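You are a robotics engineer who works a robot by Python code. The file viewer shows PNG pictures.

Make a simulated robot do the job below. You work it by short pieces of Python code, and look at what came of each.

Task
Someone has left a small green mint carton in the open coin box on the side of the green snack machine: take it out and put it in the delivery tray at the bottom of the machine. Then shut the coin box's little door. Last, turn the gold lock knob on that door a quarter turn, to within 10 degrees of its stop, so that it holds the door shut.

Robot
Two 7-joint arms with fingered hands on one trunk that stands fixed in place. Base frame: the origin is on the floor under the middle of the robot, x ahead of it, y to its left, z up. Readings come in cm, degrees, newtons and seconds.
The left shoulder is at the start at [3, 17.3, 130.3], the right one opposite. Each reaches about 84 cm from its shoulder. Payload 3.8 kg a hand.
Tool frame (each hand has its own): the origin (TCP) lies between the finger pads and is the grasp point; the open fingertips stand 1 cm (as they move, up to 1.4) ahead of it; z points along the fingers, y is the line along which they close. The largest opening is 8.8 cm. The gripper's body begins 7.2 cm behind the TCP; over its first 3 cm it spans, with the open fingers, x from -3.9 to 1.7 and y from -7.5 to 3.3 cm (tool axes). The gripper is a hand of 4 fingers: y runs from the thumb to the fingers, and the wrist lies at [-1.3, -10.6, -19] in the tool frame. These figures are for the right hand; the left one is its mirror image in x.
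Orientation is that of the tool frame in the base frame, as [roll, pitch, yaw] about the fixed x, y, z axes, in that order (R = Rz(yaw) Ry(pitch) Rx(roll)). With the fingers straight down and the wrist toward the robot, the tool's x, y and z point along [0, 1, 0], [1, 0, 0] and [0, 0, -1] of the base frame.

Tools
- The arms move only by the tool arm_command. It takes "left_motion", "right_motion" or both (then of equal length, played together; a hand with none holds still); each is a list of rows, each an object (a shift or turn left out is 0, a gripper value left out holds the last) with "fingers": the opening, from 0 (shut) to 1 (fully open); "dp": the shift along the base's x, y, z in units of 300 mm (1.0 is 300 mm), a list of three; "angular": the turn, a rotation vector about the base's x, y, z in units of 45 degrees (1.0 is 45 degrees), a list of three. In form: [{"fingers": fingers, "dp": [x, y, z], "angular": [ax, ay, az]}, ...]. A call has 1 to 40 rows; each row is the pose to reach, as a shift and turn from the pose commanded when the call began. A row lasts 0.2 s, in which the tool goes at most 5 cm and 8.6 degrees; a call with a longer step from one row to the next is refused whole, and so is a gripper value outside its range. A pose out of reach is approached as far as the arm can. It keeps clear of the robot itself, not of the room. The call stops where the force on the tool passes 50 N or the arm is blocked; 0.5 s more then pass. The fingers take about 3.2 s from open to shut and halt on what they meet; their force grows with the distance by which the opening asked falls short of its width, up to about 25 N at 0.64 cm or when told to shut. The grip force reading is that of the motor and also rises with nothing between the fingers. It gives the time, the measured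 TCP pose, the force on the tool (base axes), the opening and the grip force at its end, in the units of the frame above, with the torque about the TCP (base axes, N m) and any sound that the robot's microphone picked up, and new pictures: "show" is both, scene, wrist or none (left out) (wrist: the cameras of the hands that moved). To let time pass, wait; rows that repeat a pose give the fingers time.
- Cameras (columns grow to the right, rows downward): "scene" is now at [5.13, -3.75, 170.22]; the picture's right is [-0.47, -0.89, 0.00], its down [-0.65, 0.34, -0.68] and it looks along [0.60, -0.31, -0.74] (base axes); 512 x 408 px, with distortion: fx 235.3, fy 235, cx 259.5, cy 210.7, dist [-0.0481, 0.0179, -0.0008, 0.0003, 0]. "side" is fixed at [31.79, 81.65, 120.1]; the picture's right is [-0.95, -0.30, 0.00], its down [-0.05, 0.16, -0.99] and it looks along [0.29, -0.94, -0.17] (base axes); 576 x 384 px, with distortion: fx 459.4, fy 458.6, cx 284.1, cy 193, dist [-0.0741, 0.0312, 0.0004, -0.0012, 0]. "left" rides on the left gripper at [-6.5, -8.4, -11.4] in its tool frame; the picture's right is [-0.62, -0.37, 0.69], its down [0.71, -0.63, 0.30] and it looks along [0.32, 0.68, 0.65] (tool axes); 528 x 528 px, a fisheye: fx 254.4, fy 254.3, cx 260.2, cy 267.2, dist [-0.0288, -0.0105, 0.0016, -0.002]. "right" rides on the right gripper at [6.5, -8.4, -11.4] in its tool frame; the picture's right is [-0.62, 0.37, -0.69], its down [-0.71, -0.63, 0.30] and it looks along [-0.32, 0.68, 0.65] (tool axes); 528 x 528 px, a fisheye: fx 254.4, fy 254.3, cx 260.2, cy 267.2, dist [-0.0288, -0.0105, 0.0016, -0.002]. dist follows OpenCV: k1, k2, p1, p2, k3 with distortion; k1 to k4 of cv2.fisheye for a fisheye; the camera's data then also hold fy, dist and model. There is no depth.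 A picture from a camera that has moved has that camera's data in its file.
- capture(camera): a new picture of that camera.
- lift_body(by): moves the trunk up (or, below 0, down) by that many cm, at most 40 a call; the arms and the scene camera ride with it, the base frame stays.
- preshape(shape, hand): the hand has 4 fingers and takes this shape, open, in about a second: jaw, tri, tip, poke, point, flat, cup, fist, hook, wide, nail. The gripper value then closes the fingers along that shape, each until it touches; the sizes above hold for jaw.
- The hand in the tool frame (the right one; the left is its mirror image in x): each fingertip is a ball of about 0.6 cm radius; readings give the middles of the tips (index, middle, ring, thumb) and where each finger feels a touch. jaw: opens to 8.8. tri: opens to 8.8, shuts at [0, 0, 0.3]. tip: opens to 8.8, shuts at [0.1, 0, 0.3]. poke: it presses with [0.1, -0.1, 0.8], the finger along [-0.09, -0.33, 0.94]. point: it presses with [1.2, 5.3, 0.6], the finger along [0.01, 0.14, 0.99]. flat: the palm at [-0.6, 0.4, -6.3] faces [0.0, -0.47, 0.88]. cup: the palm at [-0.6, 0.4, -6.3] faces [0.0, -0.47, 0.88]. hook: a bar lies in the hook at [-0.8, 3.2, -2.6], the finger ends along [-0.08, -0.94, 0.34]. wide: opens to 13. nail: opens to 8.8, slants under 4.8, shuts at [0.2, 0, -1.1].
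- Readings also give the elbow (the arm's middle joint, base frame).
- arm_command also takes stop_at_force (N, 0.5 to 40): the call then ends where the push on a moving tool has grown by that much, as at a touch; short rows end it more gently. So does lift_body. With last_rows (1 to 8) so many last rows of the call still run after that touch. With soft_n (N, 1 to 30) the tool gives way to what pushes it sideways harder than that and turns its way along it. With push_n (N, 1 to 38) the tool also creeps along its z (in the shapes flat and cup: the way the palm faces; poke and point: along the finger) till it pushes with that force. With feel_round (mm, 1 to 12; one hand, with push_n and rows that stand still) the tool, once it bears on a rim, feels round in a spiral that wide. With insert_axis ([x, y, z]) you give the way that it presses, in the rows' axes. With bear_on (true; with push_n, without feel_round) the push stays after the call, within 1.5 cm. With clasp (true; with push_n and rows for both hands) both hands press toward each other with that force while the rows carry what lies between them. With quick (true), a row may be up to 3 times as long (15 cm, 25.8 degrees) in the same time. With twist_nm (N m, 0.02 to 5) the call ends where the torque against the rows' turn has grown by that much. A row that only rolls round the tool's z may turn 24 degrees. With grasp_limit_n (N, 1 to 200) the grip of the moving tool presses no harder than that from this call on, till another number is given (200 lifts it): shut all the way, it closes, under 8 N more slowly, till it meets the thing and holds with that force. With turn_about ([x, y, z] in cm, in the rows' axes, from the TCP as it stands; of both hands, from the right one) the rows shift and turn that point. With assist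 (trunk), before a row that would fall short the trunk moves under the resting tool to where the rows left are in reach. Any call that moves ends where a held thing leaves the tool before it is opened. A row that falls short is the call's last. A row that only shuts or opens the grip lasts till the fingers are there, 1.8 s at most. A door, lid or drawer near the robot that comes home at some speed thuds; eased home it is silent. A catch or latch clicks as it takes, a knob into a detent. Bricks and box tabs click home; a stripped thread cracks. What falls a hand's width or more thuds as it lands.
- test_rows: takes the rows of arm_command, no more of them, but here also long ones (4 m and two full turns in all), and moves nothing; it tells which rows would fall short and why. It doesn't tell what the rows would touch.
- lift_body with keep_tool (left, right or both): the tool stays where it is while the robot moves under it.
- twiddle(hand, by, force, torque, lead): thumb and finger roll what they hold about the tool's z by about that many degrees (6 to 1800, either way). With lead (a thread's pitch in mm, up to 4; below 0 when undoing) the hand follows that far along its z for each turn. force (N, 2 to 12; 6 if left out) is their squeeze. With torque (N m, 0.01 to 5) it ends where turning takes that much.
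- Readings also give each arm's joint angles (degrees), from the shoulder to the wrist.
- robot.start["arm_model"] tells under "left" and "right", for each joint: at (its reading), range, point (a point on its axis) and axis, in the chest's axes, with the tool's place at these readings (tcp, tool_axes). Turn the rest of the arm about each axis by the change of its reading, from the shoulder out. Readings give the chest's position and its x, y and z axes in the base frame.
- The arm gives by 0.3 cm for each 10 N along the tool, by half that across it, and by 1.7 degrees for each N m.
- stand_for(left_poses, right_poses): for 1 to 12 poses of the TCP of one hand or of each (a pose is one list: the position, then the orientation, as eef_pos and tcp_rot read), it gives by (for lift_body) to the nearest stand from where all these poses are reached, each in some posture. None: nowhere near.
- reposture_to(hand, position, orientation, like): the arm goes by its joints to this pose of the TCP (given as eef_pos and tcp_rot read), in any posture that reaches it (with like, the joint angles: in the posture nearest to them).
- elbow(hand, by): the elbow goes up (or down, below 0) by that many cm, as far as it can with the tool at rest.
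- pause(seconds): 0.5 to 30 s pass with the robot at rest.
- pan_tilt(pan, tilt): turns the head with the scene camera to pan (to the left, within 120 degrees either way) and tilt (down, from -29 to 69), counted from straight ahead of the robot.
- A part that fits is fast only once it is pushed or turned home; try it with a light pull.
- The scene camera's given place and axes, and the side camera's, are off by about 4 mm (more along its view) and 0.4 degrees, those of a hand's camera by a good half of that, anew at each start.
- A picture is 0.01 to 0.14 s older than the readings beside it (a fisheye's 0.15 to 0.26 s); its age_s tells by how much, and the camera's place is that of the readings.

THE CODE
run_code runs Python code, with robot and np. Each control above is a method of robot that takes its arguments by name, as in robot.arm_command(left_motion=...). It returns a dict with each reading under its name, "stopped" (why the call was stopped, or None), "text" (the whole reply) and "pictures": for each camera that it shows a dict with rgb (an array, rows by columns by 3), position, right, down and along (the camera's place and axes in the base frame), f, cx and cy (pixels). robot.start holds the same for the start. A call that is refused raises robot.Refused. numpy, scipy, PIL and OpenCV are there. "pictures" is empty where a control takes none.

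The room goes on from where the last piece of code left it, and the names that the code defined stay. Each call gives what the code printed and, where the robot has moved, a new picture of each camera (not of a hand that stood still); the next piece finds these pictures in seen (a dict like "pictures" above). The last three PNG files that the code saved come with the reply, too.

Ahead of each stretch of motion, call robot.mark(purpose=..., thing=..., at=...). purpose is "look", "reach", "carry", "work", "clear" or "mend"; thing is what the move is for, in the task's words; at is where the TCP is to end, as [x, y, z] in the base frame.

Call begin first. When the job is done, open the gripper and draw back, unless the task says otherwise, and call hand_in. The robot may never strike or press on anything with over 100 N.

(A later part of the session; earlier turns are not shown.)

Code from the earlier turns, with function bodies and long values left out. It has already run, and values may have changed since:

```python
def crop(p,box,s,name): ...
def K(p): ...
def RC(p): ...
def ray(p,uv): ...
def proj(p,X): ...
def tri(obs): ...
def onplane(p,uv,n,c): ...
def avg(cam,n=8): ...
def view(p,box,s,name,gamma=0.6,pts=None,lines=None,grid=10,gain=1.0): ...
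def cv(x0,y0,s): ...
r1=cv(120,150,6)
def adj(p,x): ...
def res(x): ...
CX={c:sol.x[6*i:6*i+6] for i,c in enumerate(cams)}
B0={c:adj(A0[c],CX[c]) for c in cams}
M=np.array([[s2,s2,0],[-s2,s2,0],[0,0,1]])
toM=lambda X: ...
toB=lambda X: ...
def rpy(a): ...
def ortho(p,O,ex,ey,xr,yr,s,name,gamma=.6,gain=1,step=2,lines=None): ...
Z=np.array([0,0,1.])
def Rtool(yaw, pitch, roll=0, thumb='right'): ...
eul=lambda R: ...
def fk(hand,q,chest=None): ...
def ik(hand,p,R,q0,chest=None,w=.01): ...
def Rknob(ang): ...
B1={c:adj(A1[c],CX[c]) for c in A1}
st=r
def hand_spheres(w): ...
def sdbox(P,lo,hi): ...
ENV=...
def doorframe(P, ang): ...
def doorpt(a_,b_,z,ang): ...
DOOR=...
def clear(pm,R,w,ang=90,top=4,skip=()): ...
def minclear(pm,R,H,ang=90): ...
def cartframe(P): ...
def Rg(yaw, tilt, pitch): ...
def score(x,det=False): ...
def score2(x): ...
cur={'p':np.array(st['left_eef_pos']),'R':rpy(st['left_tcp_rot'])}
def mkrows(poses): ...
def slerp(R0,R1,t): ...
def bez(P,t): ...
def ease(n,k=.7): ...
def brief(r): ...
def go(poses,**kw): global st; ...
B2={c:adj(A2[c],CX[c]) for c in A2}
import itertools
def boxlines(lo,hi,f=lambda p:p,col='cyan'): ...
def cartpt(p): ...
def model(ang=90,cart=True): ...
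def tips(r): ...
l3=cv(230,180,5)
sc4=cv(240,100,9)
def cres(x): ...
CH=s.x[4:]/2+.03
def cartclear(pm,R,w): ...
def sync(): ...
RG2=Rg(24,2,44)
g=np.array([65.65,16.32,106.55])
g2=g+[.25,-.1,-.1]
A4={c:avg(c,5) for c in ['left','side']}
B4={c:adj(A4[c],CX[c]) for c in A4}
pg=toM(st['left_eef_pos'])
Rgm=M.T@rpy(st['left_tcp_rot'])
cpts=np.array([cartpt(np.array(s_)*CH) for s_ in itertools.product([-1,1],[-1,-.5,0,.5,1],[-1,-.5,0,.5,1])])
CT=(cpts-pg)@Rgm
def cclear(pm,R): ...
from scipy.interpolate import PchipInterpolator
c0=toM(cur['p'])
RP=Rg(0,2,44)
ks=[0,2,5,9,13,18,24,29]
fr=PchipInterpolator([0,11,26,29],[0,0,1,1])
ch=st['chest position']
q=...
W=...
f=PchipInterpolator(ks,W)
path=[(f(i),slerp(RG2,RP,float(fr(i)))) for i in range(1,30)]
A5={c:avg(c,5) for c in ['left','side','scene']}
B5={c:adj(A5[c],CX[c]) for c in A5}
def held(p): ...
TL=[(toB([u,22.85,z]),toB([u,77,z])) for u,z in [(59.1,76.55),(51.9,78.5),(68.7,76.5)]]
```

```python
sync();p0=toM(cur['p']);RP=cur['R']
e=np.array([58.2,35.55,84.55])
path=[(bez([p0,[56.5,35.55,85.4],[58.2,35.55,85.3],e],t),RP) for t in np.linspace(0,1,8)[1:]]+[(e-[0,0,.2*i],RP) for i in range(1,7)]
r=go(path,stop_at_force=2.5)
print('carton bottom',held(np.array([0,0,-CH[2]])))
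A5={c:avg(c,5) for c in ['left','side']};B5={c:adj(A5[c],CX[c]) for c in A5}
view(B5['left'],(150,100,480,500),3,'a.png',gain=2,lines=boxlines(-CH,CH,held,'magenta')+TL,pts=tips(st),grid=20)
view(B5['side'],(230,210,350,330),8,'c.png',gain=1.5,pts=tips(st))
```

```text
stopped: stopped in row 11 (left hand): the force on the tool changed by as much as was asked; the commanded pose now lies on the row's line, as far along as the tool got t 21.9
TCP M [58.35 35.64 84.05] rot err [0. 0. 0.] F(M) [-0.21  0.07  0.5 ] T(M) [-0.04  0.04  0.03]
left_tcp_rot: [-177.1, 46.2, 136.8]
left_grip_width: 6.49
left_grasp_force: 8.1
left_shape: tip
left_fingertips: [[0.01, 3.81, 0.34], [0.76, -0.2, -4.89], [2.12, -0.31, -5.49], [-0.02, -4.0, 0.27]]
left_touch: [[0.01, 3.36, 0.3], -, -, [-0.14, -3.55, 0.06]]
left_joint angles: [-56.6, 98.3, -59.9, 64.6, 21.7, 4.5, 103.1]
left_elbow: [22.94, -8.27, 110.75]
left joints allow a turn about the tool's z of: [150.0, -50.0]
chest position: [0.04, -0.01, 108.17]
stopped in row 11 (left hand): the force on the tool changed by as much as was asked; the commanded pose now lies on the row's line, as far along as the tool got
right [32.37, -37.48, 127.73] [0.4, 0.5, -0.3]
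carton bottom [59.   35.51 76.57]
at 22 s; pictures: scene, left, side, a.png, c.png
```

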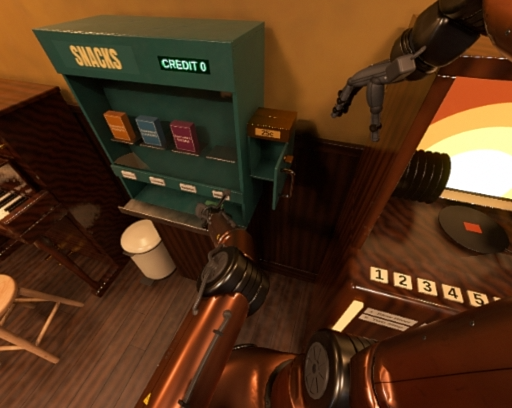

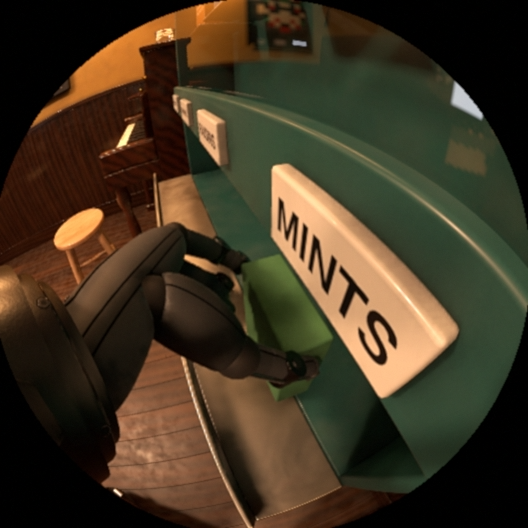

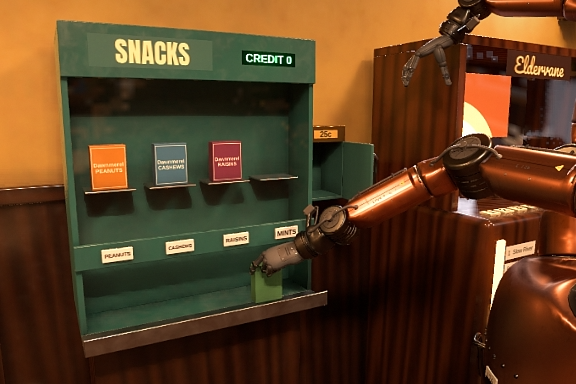

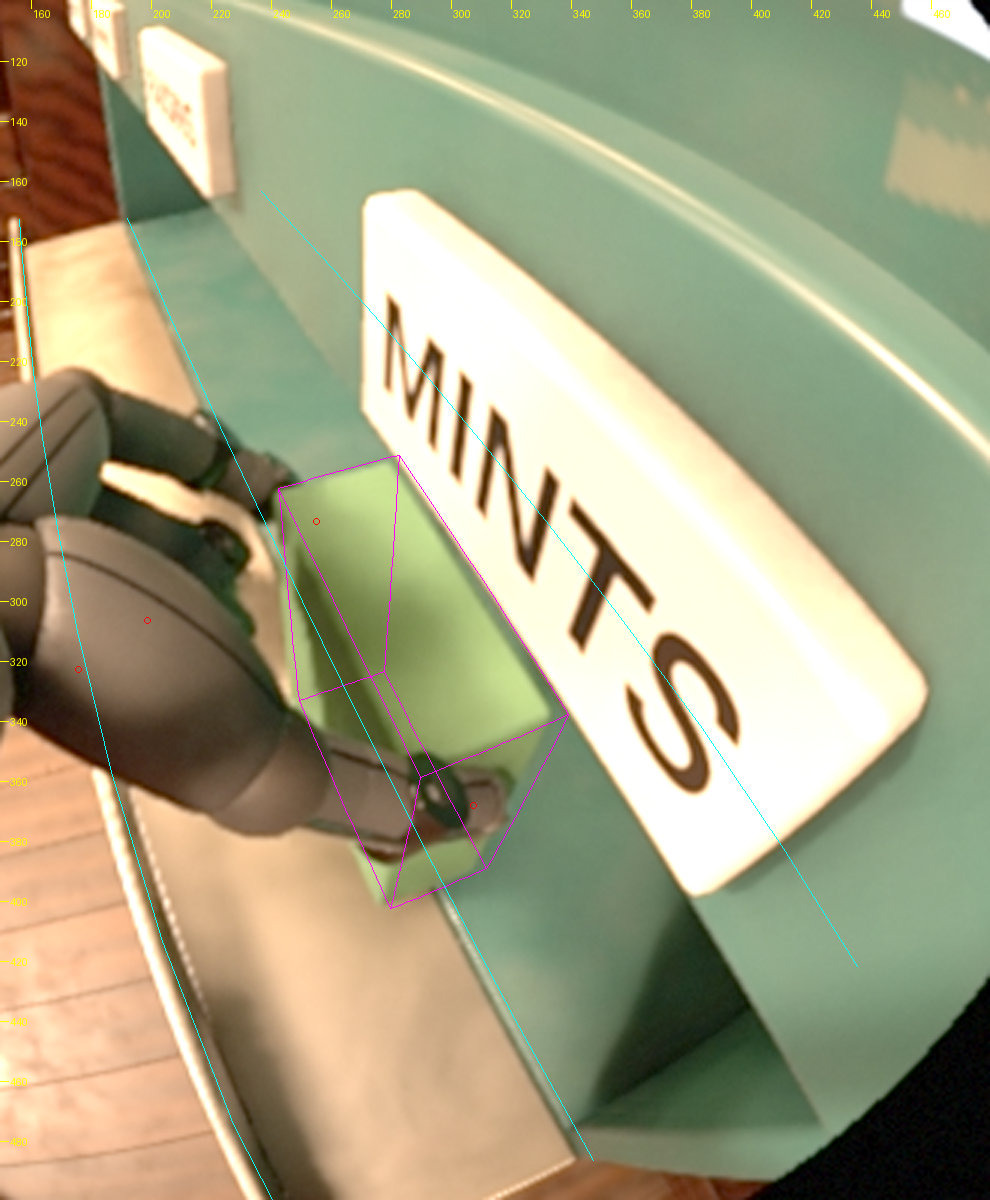

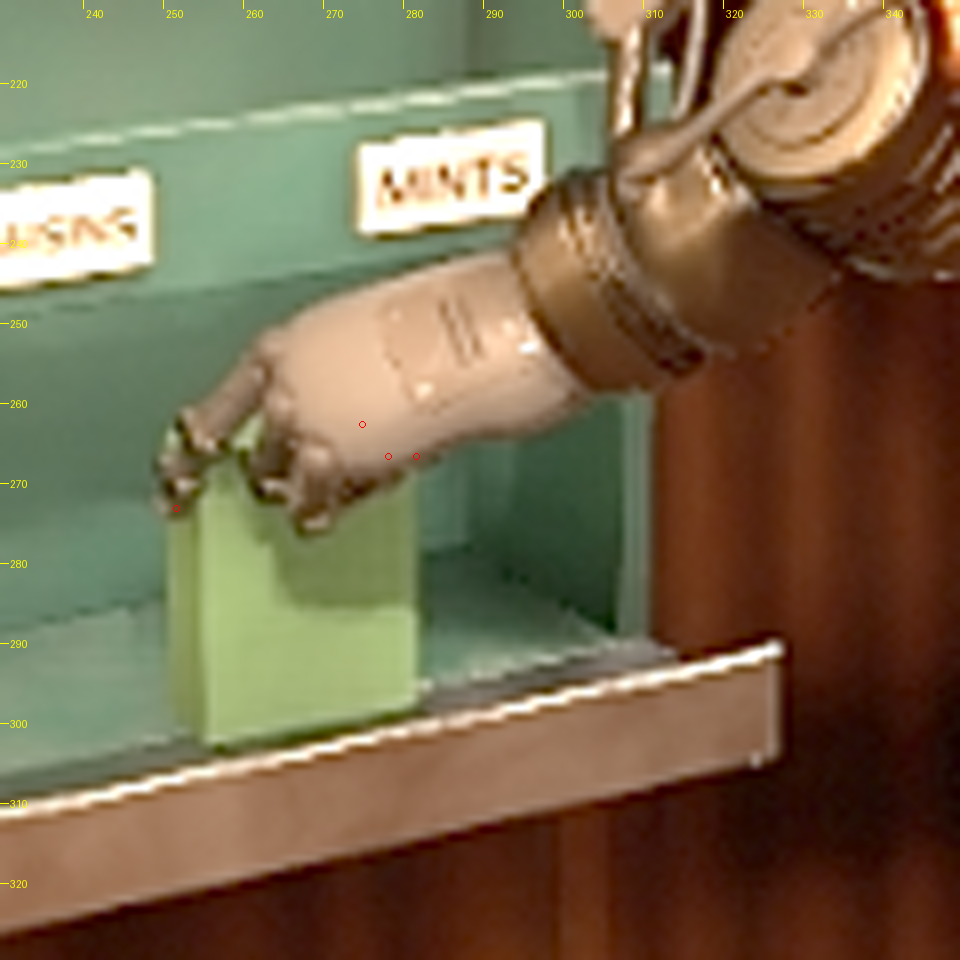

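```python
p0=toM(cur['p']);RP=cur['R'];e=np.array([50,33,88.5])
robot.mark(purpose='clear',thing='small green mint carton',at=toB(e).tolist())
path=[(p0,RP,.95)]+[(bez([p0,p0+[-4.5,0,1.6],e],t),RP,1.) for t in ease(6)]
r=go(path)
if not r['stopped']:
    robot.mark(purpose='reach',thing="coin box's little door",at=toB([52.4,9.2,98.5]).tolist())
    st=robot.preshape(shape='tri',hand='left');brief(st)
```

```text
stopped: None t 25.3
TCP M [49.99 32.93 88.58] rot err [ 0.07  0.   -0.13] F(M) [ 0.21  0.64 -0.6 ] T(M) [ 0.01 -0.03  0.02]
left_tcp_rot: [-177.2, 46.2, 136.6]
left_grip_width: 8.26
left_grasp_force: 0.1
left_shape: tip
left_fingertips: [[-0.03, 4.92, 0.2], [0.78, -0.32, -3.9], [2.12, -0.58, -4.69], [-0.01, -4.96, 0.08]]
left_joint angles: [-67.7, 82.7, -53.4, 95.7, 18.5, -9.8, 98.3]
left_elbow: [17.94, -9.23, 119.87]
left joints allow a turn about the tool's z of: [320.0, -160.0]
chest position: [0.04, -0.02, 108.17]
right [32.38, -37.49, 127.72] [0.5, 0.6, -0.3]
stopped: None t 26.2
TCP M [50.01 32.96 88.56] rot err [ 0.07  0.1  -0.03] F(M) [ 0.64 -0.07 -0.1 ] T(M) [ 0.01 -0.01 -0.02]
left_tcp_rot: [-177.2, 46.1, 136.7]
left_grip_width: 8.61
left_grasp_force: 0.0
left_shape: tri
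left_fingertips: [[-0.67, 4.63, 0.36], [0.83, 4.54, 0.4], [2.12, -0.58, -4.69], [-0.01, -4.96, 0.08]]
left_joint angles: [-67.6, 82.8, -53.4, 95.6, 18.6, -9.7, 98.3]
left_elbow: [17.84, -9.07, 119.87]
chest position: [0.05, -0.02, 108.17]
right [32.39, -37.48, 127.72] [0.2, 0.1, -0.5]
at 26 s; pictures: scene, left, side
```

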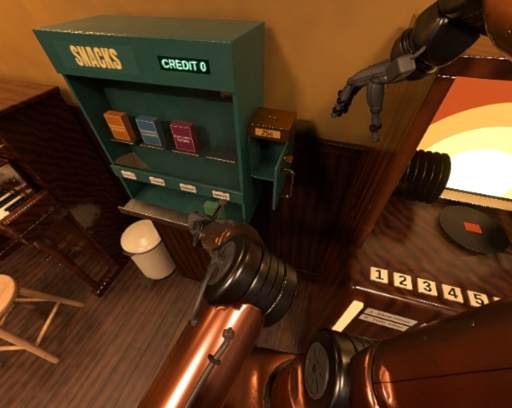

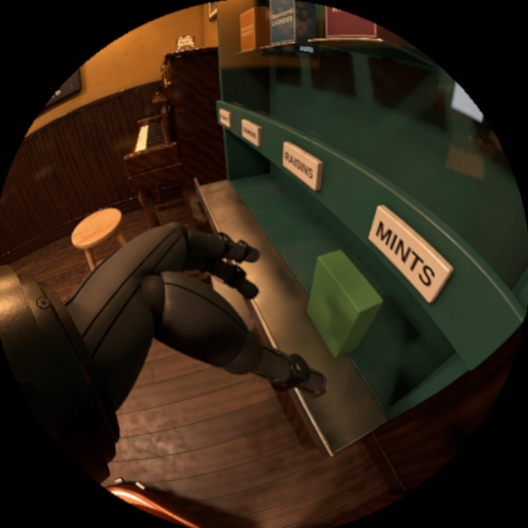

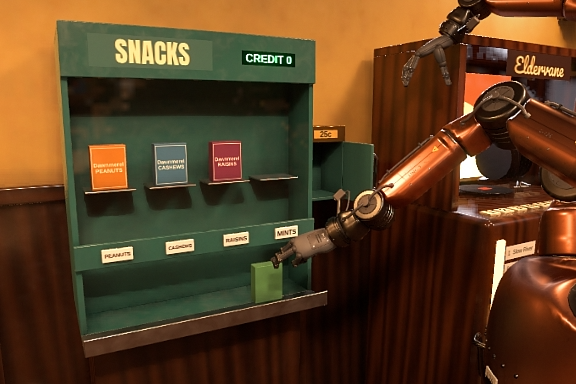

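```python
l4=cv(180,100,3)
for n,ob in {'h_top_corner':[(B2['left'],l4(520,1168)),(B1['scene'],sc4(478,660)),(B0['right'],r1(352,645))],'h_bot_corner':[(B1['scene'],sc4(456,871)),(B0['right'],r1(213,745))]}.items():
    X,e=tri(ob);print(n,toM(X),doorframe(toM(X)[None],90),e)
print(toM(onplane(B2['left'],l4(352,1050),Z,110.2)))
print('knob top face',[toM(onplane(B2['left'],l3(*uv),Z,111.05)) for uv in [(826,838),(952,927),(810,1162),(665,1056)]])
view(B4['left'],(230,400,390,528),7,'a.png',gain=1.5)
for a0 in (0,-180):
    base=[([47,15,97],slerp(cur['R'],Rknob(a0),.5)),([52,9,98],Rknob(a0)),([62,21,98],Rknob(a0)),([55,15,108],Rknob(a0)),([61,14.3,110.8],Rknob(a0))]
    for d in (1,-1):
        P_=base+[([61,14.3,110.8],Rknob(a0+d*k)) for k in (25,50,75,100)]
        print(a0,d,robot.test_rows(left_motion=mkrows(P_))['text'].split('\nleft fingertips')[0])
        q=st['left_joint angles']
        for p,R in P_:
            q,e=ik('left',toB(p),R,q,ch);pts=fk('left',q,ch)[2]
            print('   ',p,q.round(),toM(pts[3]).round(),toM(pts[5]).round())
```

```text
h_top_corner [ 54.92   7.   109.87] [[  8.13   3.85 109.87]] [[3.1, -0.5], [-0.1, 0.1], [-0.5, -0.4]]
h_bot_corner [ 54.67   6.85 101.77] [[  8.38   4.   101.77]] [[-0.2, -0.2], [-0.2, 0.5]]
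[ 54.74  10.34 110.2 ]
knob top face [array([ 60.81,   9.93, 111.05]), array([ 60.83,   8.35, 111.05]), array([ 58.17,   8.36, 111.05]), array([ 58.16,  10.  , 111.05])]
0 1 every row is in reach
    [47, 15, 97] [-110.  109.  -61.  112.   66.  -32.   69.] [  7. -13. 107.] [27.  6. 96.]
    [52, 9, 98] [-93. 118. -60.  92.  63. -80.  43.] [ 13.  -7. 102.] [33. 10. 87.]
    [62, 21, 98] [-60. 118. -74.  58.  52. -75.  37.] [ 21.   7. 101.] [43. 22. 87.]
    [55, 15, 108] [-85. 107. -70.  94.  48. -77.  50.] [ 17.  -4. 108.] [36. 16. 97.]
    [61, 14.3, 110.8] [-78. 105. -74.  78.  46. -68.  43.] [ 19.  -1. 109.] [ 42.  16. 100.]
    [61, 14.3, 110.8] [-75. 110. -85.  77.  37. -75.  36.] [ 19.   1. 107.] [ 42.  20. 102.]
    [61, 14.3, 110.8] [-71. 114. -97.  77.  28. -81.  29.] [ 20.   3. 106.] [ 42.  23. 105.]
    [61, 14.3, 110.8] [ -67.  116. -109.   76.   18.  -85.   21.] [ 21.   4. 105.] [ 42.  25. 109.]
    [61, 14.3, 110.8] [ -64.  117. -122.   75.    8.  -88.   12.] [ 21.   5. 105.] [ 42.  25. 114.]
0 -1 every row is in reach
    [47, 15, 97] [-110.  109.  -61.  112.   66.  -32.   69.] [  7. -13. 107.] [27.  6. 96.]
    [52, 9, 98] [-93. 118. -60.  92.  63. -80.  43.] [ 13.  -7. 102.] [33. 10. 87.]
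    [62, 21, 98] [-60. 118. -74.  58.  52. -75.  37.] [ 21.   7. 101.] [43. 22. 87.]
    [55, 15, 108] [-85. 107. -70.  94.  48. -77.  50.] [ 17.  -4. 108.] [36. 16. 97.]
    [61, 14.3, 110.8] [-78. 105. -74.  78.  46. -68.  43.] [ 19.  -1. 109.] [ 42.  16. 100.]
    [61, 14.3, 110.8] [-81.  99. -63.  78.  55. -61.  48.] [ 18.  -2. 113.] [ 42.  11. 101.]
    [61, 14.3, 110.8] [-82.  91. -54.  77.  64. -53.  51.] [ 17.  -2. 117.] [ 42.   7. 103.]
    [61, 14.3, 110.8] [-81.  83. -46.  76.  73. -45.  54.] [ 16.  -1. 121.] [ 42.   4. 107.]
    [61, 14.3, 110.8] [-77.  74. -38.  76.  84. -37.  55.] [ 15.   2. 124.] [ 42.   4. 111.]
-180 1 every row is in reach
    [47, 15, 97] [-82.  60. -41. 111.  38.  -3. 118.] [ 10.   3. 131.] [ 31.  10. 111.]
    [52, 9, 98] [-58.  56.  -7. 104.  32. -21. 149.] [ 13.  13. 131.] [ 33.   8. 109.]
    [62, 21, 98] [-42.  66.  -8.  75.  26.  -2. 144.] [ 18.  20. 124.] [ 43.  20. 109.]
    [55, 15, 108] [-61.  49. -20.  95.  32.   0. 149.] [ 10.  14. 134.] [ 36.  14. 119.]
    [61, 14.3, 110.8] [-64.  59. -29.  74.  31.  14. 157.] [ 13.  11. 130.] [ 42.  13. 121.]
    [61, 14.3, 110.8] [-79.  69. -50.  74.  24.  13. 161.] [ 14.   3. 127.] [ 42.   9. 120.]
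    [61, 14.3, 110.8] [-88.  83. -67.  75.  20.  12. 163.] [ 14.  -3. 122.] [ 42.   5. 117.]
    [61, 14.3, 110.8] [-92.  99. -82.  76.  16.  10. 165.] [ 14.  -7. 114.] [ 42.   4. 112.]
    [61, 14.3, 110.8] [-92. 117. -98.  76.  13.   9. 167.] [ 14.  -7. 105.] [ 42.   4. 108.]
-180 -1 every row is in reach
    [47, 15, 97] [-82.  60. -41. 111.  38.  -3. 118.] [ 10.   3. 131.] [ 31.  10. 111.]
    [52, 9, 98] [-58.  56.  -7. 104.  32. -21. 149.] [ 13.  13. 131.] [ 33.   8. 109.]
    [62, 21, 98] [-42.  66.  -8.  75.  26.  -2. 144.] [ 18.  20. 124.] [ 43.  20. 109.]
    [55, 15, 108] [-61.  49. -20.  95.  32.   0. 149.] [ 10.  14. 134.] [ 36.  14. 119.]
    [61, 14.3, 110.8] [-64.  59. -29.  74.  31.  14. 157.] [ 13.  11. 130.] [ 42.  13. 121.]
    [61, 14.3, 110.8] [-47.  55.  -7.  74.  42.  16. 151.] [ 13.  18. 130.] [ 42.  18. 121.]
    [61, 14.3, 110.8] [-30.  57.  15.  74.  56.  18. 142.] [ 14.  25. 127.] [ 42.  22. 119.]
    [61, 14.3, 110.8] [-17.  63.  32.  75.  72.  21. 133.] [ 14.  30. 123.] [ 42.  24. 115.]
    [61, 14.3, 110.8] [ -9.  71.  42.  76.  88.  28. 127.] [ 14.  33. 118.] [ 42.  25. 110.]
at 26 s; pictures: scene, side, a.png
```

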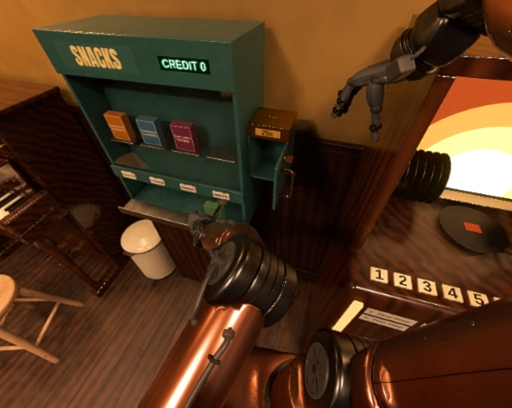

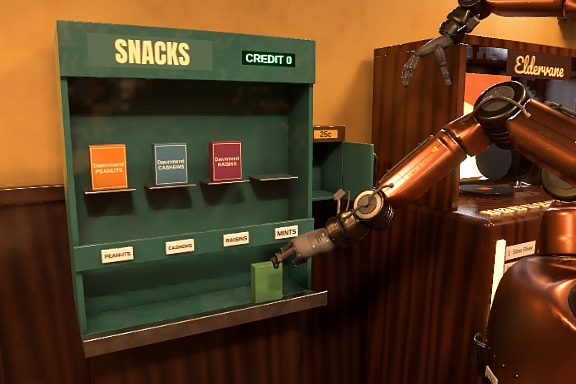

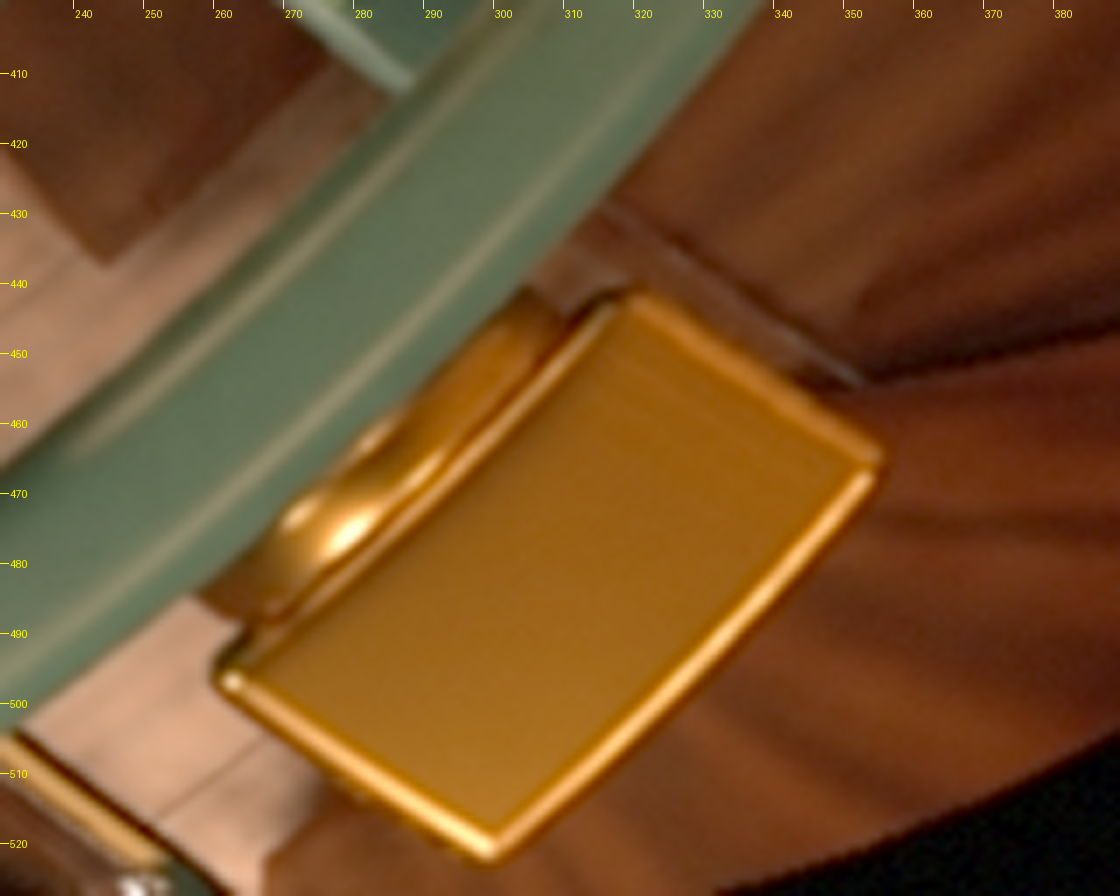

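```python
hs_tip=hand_spheres
def hand_spheres(w):
    n,P,rr=hs_tip(8.8);keep=np.isin(n,['ring','palm','flange','wrist','cam']);out=list(zip(n[keep],P[keep],rr[keep]))
    h=w/2+.6
    def chain(name,P,Rr):
        for i in range(len(P)-1):
            for t in np.linspace(0,1,5): out.append((name,(1-t)*np.array(P[i])+t*np.array(P[i+1]),(1-t)*Rr[i]+t*Rr[i+1]))
    L=lambda a,b,t,off=0:(1-t)*np.array(a)+t*np.array(b)+[0,off,0]
    T,B=(0,-h,.3),(.3,-2.7,-8.3)
    chain('thumbtip',[T,L(T,B,.23,-.3)],[.62,.7]);chain('thumb',[L(T,B,.23,-.3),L(T,B,.56,-.5),B],[.7,.95,1.2])
    T,B=(-.67,h,.35),(-.9,2.4,-6.8);chain('index',[T,L(T,B,.52,.5),B],[.62,.7,.85])
    T,B=(.83,h,.35),(.9,2.9,-6.8);chain('mid',[T,L(T,B,.5,1.5),B],[.62,.7,.85])
    return np.array([o[0] for o in out]),np.array([o[1] for o in out]),np.array([o[2] for o in out])
DOOR['handle']=([7.85,.4,100.85],[8.75,4.35,110.65]);DOOR['knob']=([2.25,.4,110.3],[4.85,2.5,111.05])
def dclear(pm,R,w,ang): return [c for c in clear(pm,R,w,ang,top=4) if c[0]!=('thumbtip','door')][:2]
sync();p0=toM(cur['p']);R0=cur['R'];RD=Rknob(-180);wD=3.2
thumb=np.array([0,-(wD/2+.6),.3])
def tcp_for(a,b,ang): return doorpt(a,b,99.7,ang)-M.T@RD@thumb
W=np.array([p0,p0+[-.3,-1.4,.7],[48.2,21,94.5],[48.3,11.5,97.3],[50.2,8.7,97.5],tcp_for(10.3,2.0,90),tcp_for(10.2,1.1,90)])
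f=PchipInterpolator([0,1,7,12,15,17,18],W)
path=[(f(i),slerp(R0,RD,float(ease(15,.4)[min(i,15)-1])),max(wD/8.8,1-i*.055),90) for i in range(1,19)]
for ang in [84,76,67,57,47,38,30,23,17,13,10]:
    path.append((tcp_for(10.0+.2*ang/90,1.02,ang),RD,wD/8.8,ang))
for p,R,fi,ang in path: print(p,ang,clear(p,R,fi*8.8,ang,top=2) if ang==90 else dclear(p,R,fi*8.8,ang))
print(tcp_for(10,1.02,0),clear(tcp_for(10,1.02,0),RD,wD,0,top=7))
print(robot.test_rows(left_motion=mkrows(path))['text'])
```

```text
[49.71 31.56 89.26] 90 [(('index', 'bar'), 6.73), (('thumbtip', 'bar'), 6.97)]
[49.41 29.98 90.08] 90 [(('index', 'bar'), 7.11), (('thumbtip', 'bar'), 7.12)]
[49.07 28.28 90.99] 90 [(('thumbtip', 'bar'), 7.34), (('index', 'bar'), 7.55)]
[48.75 26.51 91.94] 90 [(('thumbtip', 'bar'), 7.57), (('index', 'bar'), 7.99)]
[48.47 24.69 92.88] 90 [(('thumbtip', 'bar'), 7.91), (('index', 'bar'), 8.35)]
[48.27 22.84 93.75] 90 [(('thumbtip', 'bar'), 8.43), (('index', 'bar'), 8.6)]
[48.2 21.  94.5] 90 [(('thumbtip', 'door'), 7.25), (('thumb', 'door'), 7.91)]
[48.2  19.04 95.21] 90 [(('thumbtip', 'door'), 5.71), (('thumb', 'door'), 6.6)]
[48.22 16.92 95.92] 90 [(('thumbtip', 'door'), 4.18), (('thumb', 'door'), 5.35)]
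[48.23 14.84 96.56] 90 [(('thumbtip', 'door'), 2.89), (('thumb', 'door'), 4.38)]
[48.26 12.97 97.05] 90 [(('thumbtip', 'door'), 2.12), (('thumb', 'door'), 3.9)]
[48.3 11.5 97.3] 90 [(('thumbtip', 'door'), 2.0), (('index', 'door'), 3.76)]
[48.63 10.23 97.4 ] 90 [(('thumbtip', 'door'), 1.8), (('index', 'door'), 3.28)]
[49.35  9.16 97.47] 90 [(('thumbtip', 'door'), 1.61), (('index', 'door'), 2.87)]
[50.2  8.7 97.5] 90 [(('thumbtip', 'door'), 1.35), (('index', 'door'), 2.68)]
[51.49  8.74 97.5 ] 90 [(('thumbtip', 'door'), 1.09), (('thumb', 'door'), 1.69)]
[52.45  8.85 97.5 ] 90 [(('thumbtip', 'door'), 0.97), (('thumb', 'door'), 1.08)]
[52.55  9.75 97.5 ] 90 [(('thumbtip', 'door'), 0.07), (('thumb', 'door'), 0.23)]
[52.51 10.9  97.5 ] 84 [(('thumb', 'door'), 0.32), (('thumbtip', 'handle'), 1.22)]
[52.64 12.32 97.5 ] 76 [(('thumb', 'door'), 0.54), (('thumbtip', 'handle'), 1.21)]
[53.01 13.88 97.5 ] 67 [(('thumb', 'door'), 0.79), (('thumbtip', 'handle'), 1.19)]
[53.7  15.51 97.5 ] 57 [(('thumb', 'door'), 1.06), (('thumbtip', 'handle'), 1.17)]
[54.66 17.   97.5 ] 47 [(('thumbtip', 'handle'), 1.16), (('thumb', 'door'), 1.32)]
[55.74 18.17 97.5 ] 38 [(('thumbtip', 'handle'), 1.14), (('thumb', 'door'), 1.52)]
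[56.83 19.06 97.5 ] 30 [(('thumbtip', 'handle'), 1.13), (('thumb', 'handle'), 1.66)]
[57.88 19.7  97.5 ] 23 [(('thumbtip', 'handle'), 1.12), (('thumb', 'handle'), 1.44)]
[58.84 20.15 97.5 ] 17 [(('thumbtip', 'handle'), 1.11), (('thumb', 'handle'), 1.24)]
[59.5  20.39 97.5 ] 13 [(('index', 'bar'), 1.07), (('thumbtip', 'handle'), 1.08)]
[60.01 20.54 97.5 ] 10 [(('index', 'bar'), 0.87), (('index', 'mach'), 0.97)]
[61.73 20.85 97.5 ] [(('thumbtip', 'door'), 0.0), (('thumb', 'handle'), 0.44), (('index', 'bar'), 0.45), (('index', 'mach'), 0.56), (('index', 'machside'), 0.56), (('thumbtip', 'handle'), 0.69), (('thumbtip', 'floor'), 0.92)]
every row is in reach
left fingertips at the last pose, as now bent (base frame): [[57.7, -27.6, 92.8], [56.7, -28.7, 92.9], [52.2, -26.0, 98.1], [57.1, -27.9, 102.5]]
at 26 s; pictures: scene, side
```

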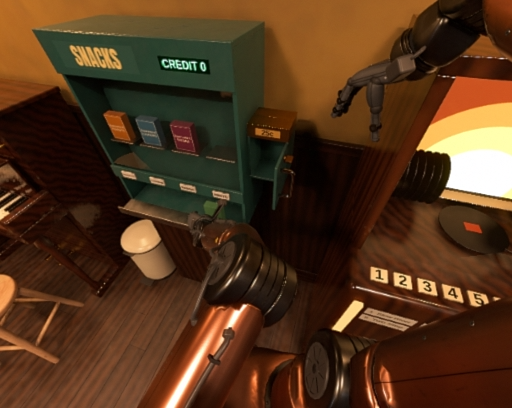

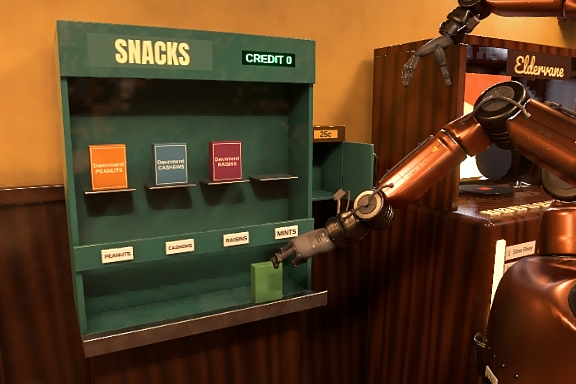

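```python
arc=path[17:]
reach=path[:16]+[(tcp_for(10.3,1.8,90),RD,wD/8.8)]
robot.mark(purpose='reach',thing="coin box's little door",at=toB(reach[-1][0]).tolist())
r=go(reach);print(toM(tips(st)))
```

```text
stopped: None t 30.1
TCP M [52.39  9.11 97.51] rot err [-0.  -0.   0.3] F(M) [0.   0.71 0.1 ] T(M) [-0.03 -0.01  0.01]
left_tcp_rot: [-90.0, 0.0, -134.7]
left_grip_width: 3.18
left_grasp_force: 0.0
left_shape: tri
left_fingertips: [[-0.68, 2.13, 0.3], [0.86, 2.23, 0.23], [2.11, -0.54, -4.59], [-0.03, -2.19, 0.32]]
left_joint angles: [-53.5, 57.1, -2.0, 103.4, 36.4, -22.8, 142.6]
left_elbow: [20.35, 0.58, 130.01]
left joints allow a turn about the tool's z of: [40.0, -100.0]
chest position: [0.05, -0.02, 108.14]
right [32.39, -37.48, 127.72] [-0.5, -0.4, -0.9]
[[52.69  9.8  95.38]
 [52.62  8.26 95.28]
 [47.81  6.98 98.05]
 [52.71  9.15 99.7 ]]
at 30 s; pictures: scene, left, side
```

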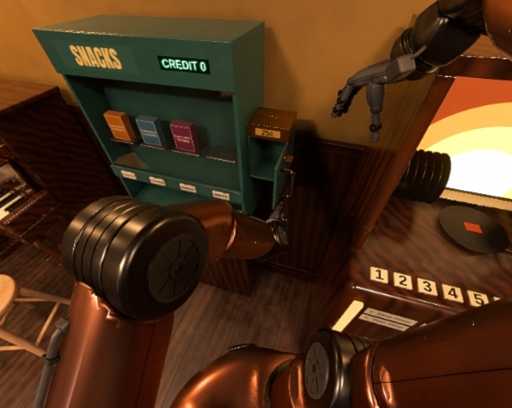

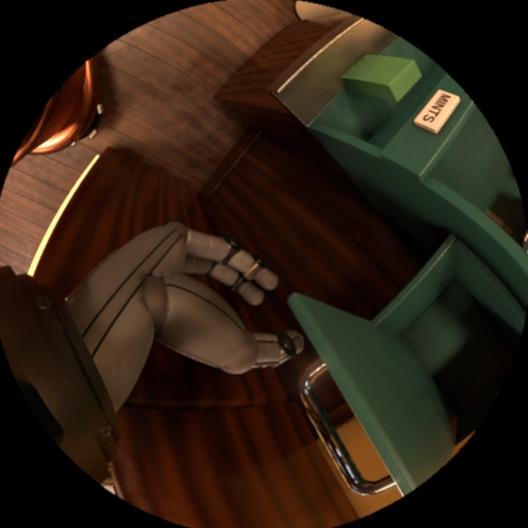

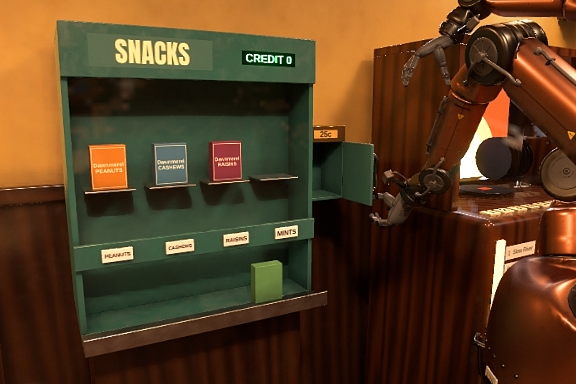

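```python
path=[(tcp_for(10.0+.2*a/90,1.02,a),RD) for a in [89,84,79,74,69,64,59,54,49,44,39,34,29,24,19,14,10,7,4.5,2.5,1,0]]
path+=[(tcp_for(10,1.02-.12*i,0),RD) for i in range(1,8)]
robot.mark(purpose='work',thing="coin box's little door",at=toB(tcp_for(10,1.02,0)).tolist())
r=go(path,stop_at_force=5);print(toM(tips(st)))
A6={c:avg(c,5) for c in ['left','right']};B6={c:adj(A6[c],CX[c]) for c in A6}
view(B6['left'],(150,200,528,528),3,'a.png',gain=1.5,lines=model(0,False),pts=tips(st),grid=20)
view(B6['right'],(150,150,310,290),7,'b.png',gain=2,lines=model(0,False),pts=tips(st))
```

```text
stopped: stopped in row 24 (left hand): the force on the tool changed by as much as was asked; the commanded pose now lies on the row's line, as far along as the tool got t 38.0
TCP M [61.58 20.82 97.33] rot err [0. 0. 0.] F(M) [-1.41  0.    1.  ] T(M) [-0.01 -0.08  0.05]
left_tcp_rot: [-89.9, 0.1, -134.9]
left_grip_width: 3.23
left_grasp_force: 0.0
left_shape: tri
left_fingertips: [[-0.68, 2.13, 0.3], [0.86, 2.23, 0.23], [2.11, -0.54, -4.59], [0.01, -2.25, 0.22]]
left_touch: [-, -, -, [-0.28, -2.61, 1.04]]
left_joint angles: [-41.0, 66.4, -5.7, 76.8, 30.7, -3.8, 137.7]
left_elbow: [26.5, 1.61, 124.4]
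left joints allow a turn about the tool's z of: [50.0, -260.0]
chest position: [0.04, -0.01, 108.14]
heard: click
stopped in row 24 (left hand): the force on the tool changed by as much as was asked; the commanded pose now lies on the row's line, as far along as the tool got
right [32.37, -37.48, 127.73] [-0.5, 0.3, 0.1]
[[61.88 21.51 95.2 ]
 [61.82 19.97 95.1 ]
 [56.99 18.71 97.86]
 [61.8  20.81 99.58]]
at 38 s; pictures: scene, left, side, a.png, b.png
```

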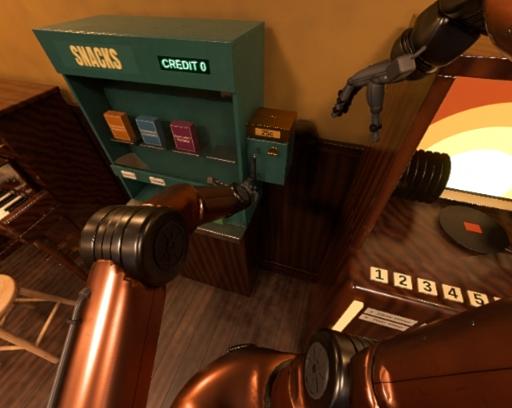

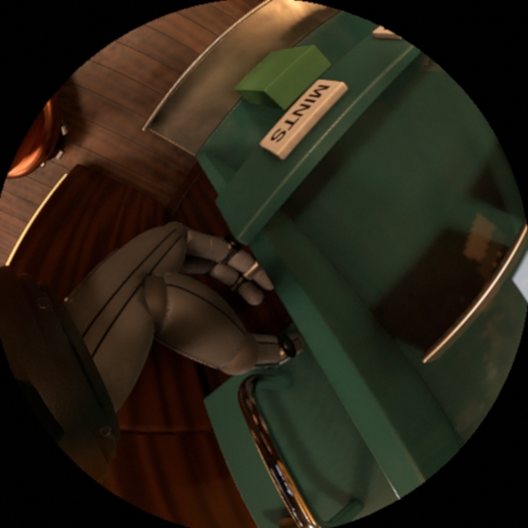

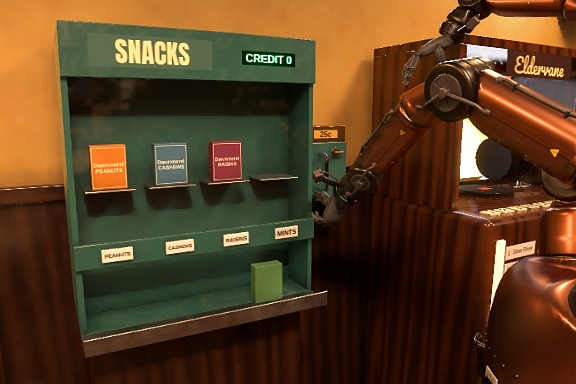

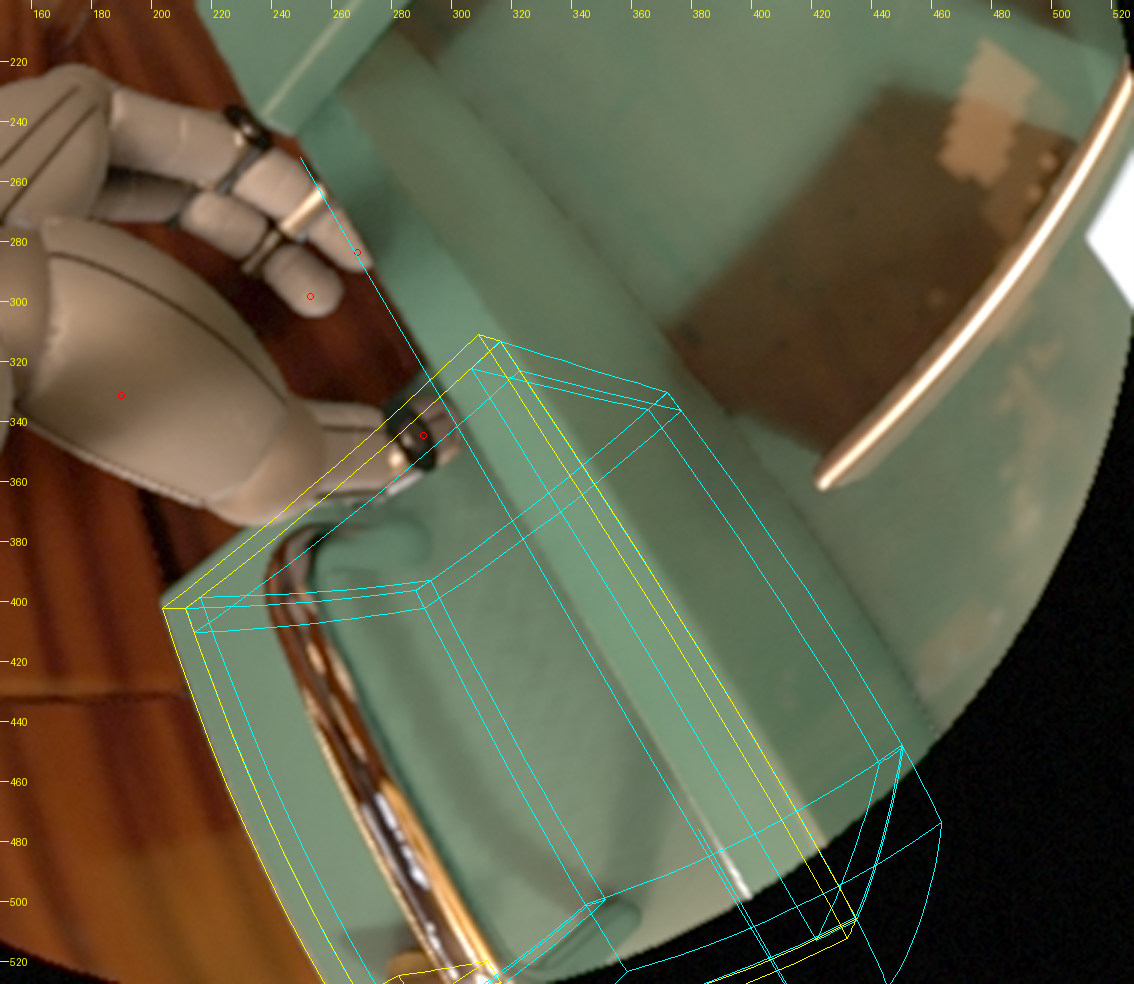

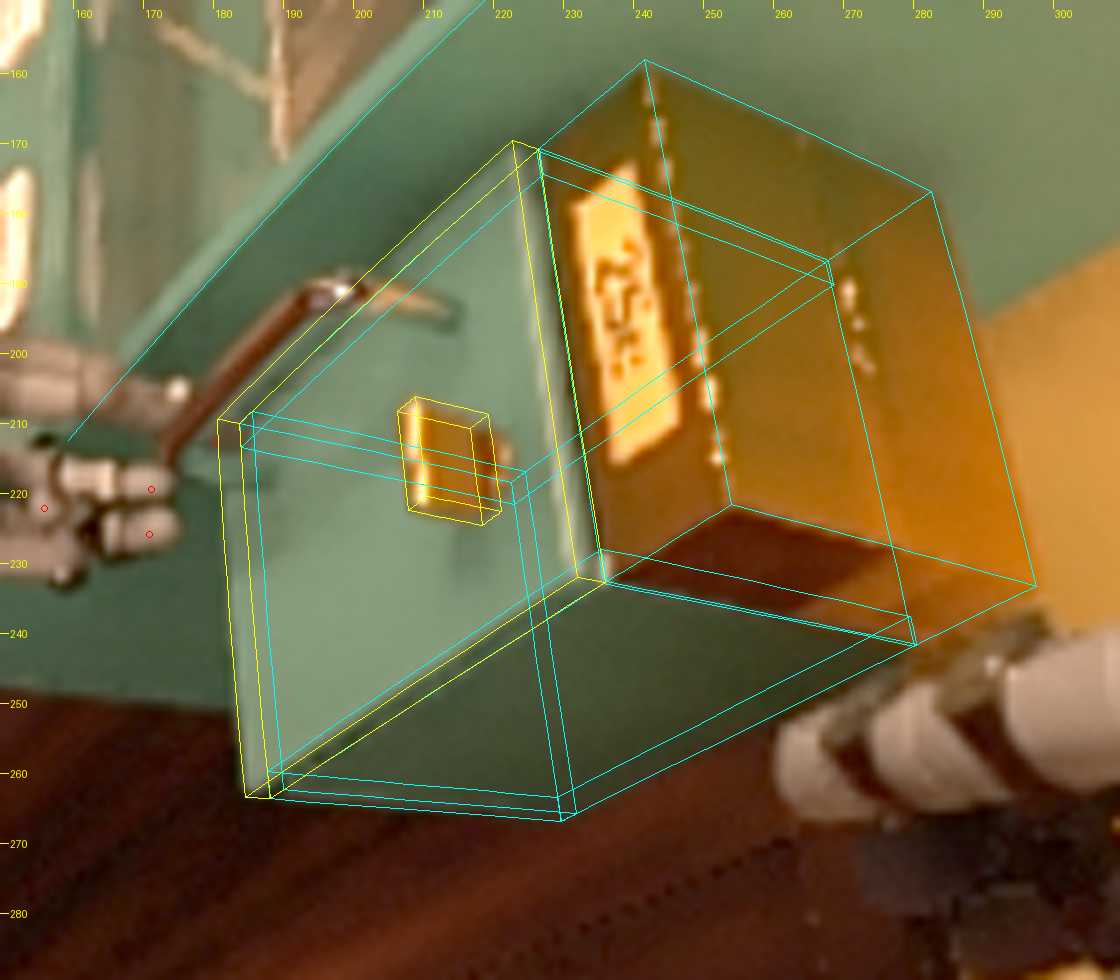

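```python
p0=toM(cur['p']);R0=cur['R']
W=np.array([p0,p0+[-.9,-.05,0],[56.6,20.4,97.8],[55.4,18,102],[55.8,15,108.8],[57.2,14.4,110.6],[58,14.4,110.7]])
f=PchipInterpolator([0,1,4,7,11,13,14],W)
path=[(f(i),slerp(R0,RD,min(1,i/4))) for i in range(1,15)]
print([clear(p,R,wD,0,top=1) for p,R in path])
assert min(clear(p,R,wD,0,top=1)[0][1] for p,R in path)>.35
robot.mark(purpose='reach',thing='gold lock knob',at=toB([61,14.4,110.7]).tolist())
r=go(path);print(toM(tips(st)))
A7={c:avg(c,6) for c in ['left','right','side']};B7={c:adj(A7[c],CX[c]) for c in A7}
view(B7['left'],(220,230,380,390),6,'a.png',gain=1.5,lines=model(0,False),pts=tips(st),grid=20)
view(B7['right'],(170,160,260,260),9,'b.png',gain=2,lines=model(0,False),pts=tips(st))
view(B7['side'],(305,115,375,185),11,'c.png',gain=1.5,lines=model(0,False),pts=tips(st))
```

```text
[[(('index', 'bar'), 0.62)], [(('index', 'bar'), 0.76)], [(('index', 'bar'), 0.99)], [(('index', 'bar'), 1.32)], [(('thumbtip', 'handle'), 1.78)], [(('thumbtip', 'handle'), 2.21)], [(('thumbtip', 'handle'), 2.46)], [(('index', 'handle'), 2.43)], [(('index', 'handle'), 2.7)], [(('index', 'handle'), 3.06)], [(('index', 'handle'), 3.34)], [(('index', 'handle'), 3.35)], [(('thumbtip', 'knob'), 2.9)], [(('index', 'knob'), 2.22)]]
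stopped: None t 41.3
TCP M [ 58.04  14.37 110.81] rot err [-0.   0.1  0.3] F(M) [-0.57 -0.   -0.1 ] T(M) [-0.01 -0.03  0.  ]
left_tcp_rot: [-90.1, 0.0, -134.7]
left_grip_width: 3.22
left_grasp_force: 0.1
left_shape: tri
left_fingertips: [[-0.68, 2.13, 0.3], [0.86, 2.23, 0.23], [2.11, -0.54, -4.59], [0.01, -2.25, 0.22]]
left_joint angles: [-68.2, 54.5, -32.0, 83.7, 46.1, 11.2, 142.8]
left_elbow: [15.13, -1.13, 132.11]
left joints allow a turn about the tool's z of: [30.0, -290.0]
chest position: [0.05, -0.02, 108.14]
right [32.39, -37.49, 127.72] [-0.1, 0.0, -0.3]
[[ 58.33  15.05 108.68]
 [ 58.27  13.51 108.58]
 [ 53.46  12.23 111.36]
 [ 58.26  14.36 113.06]]
at 41 s; pictures: scene, left, side, a.png, b.png, c.png
```

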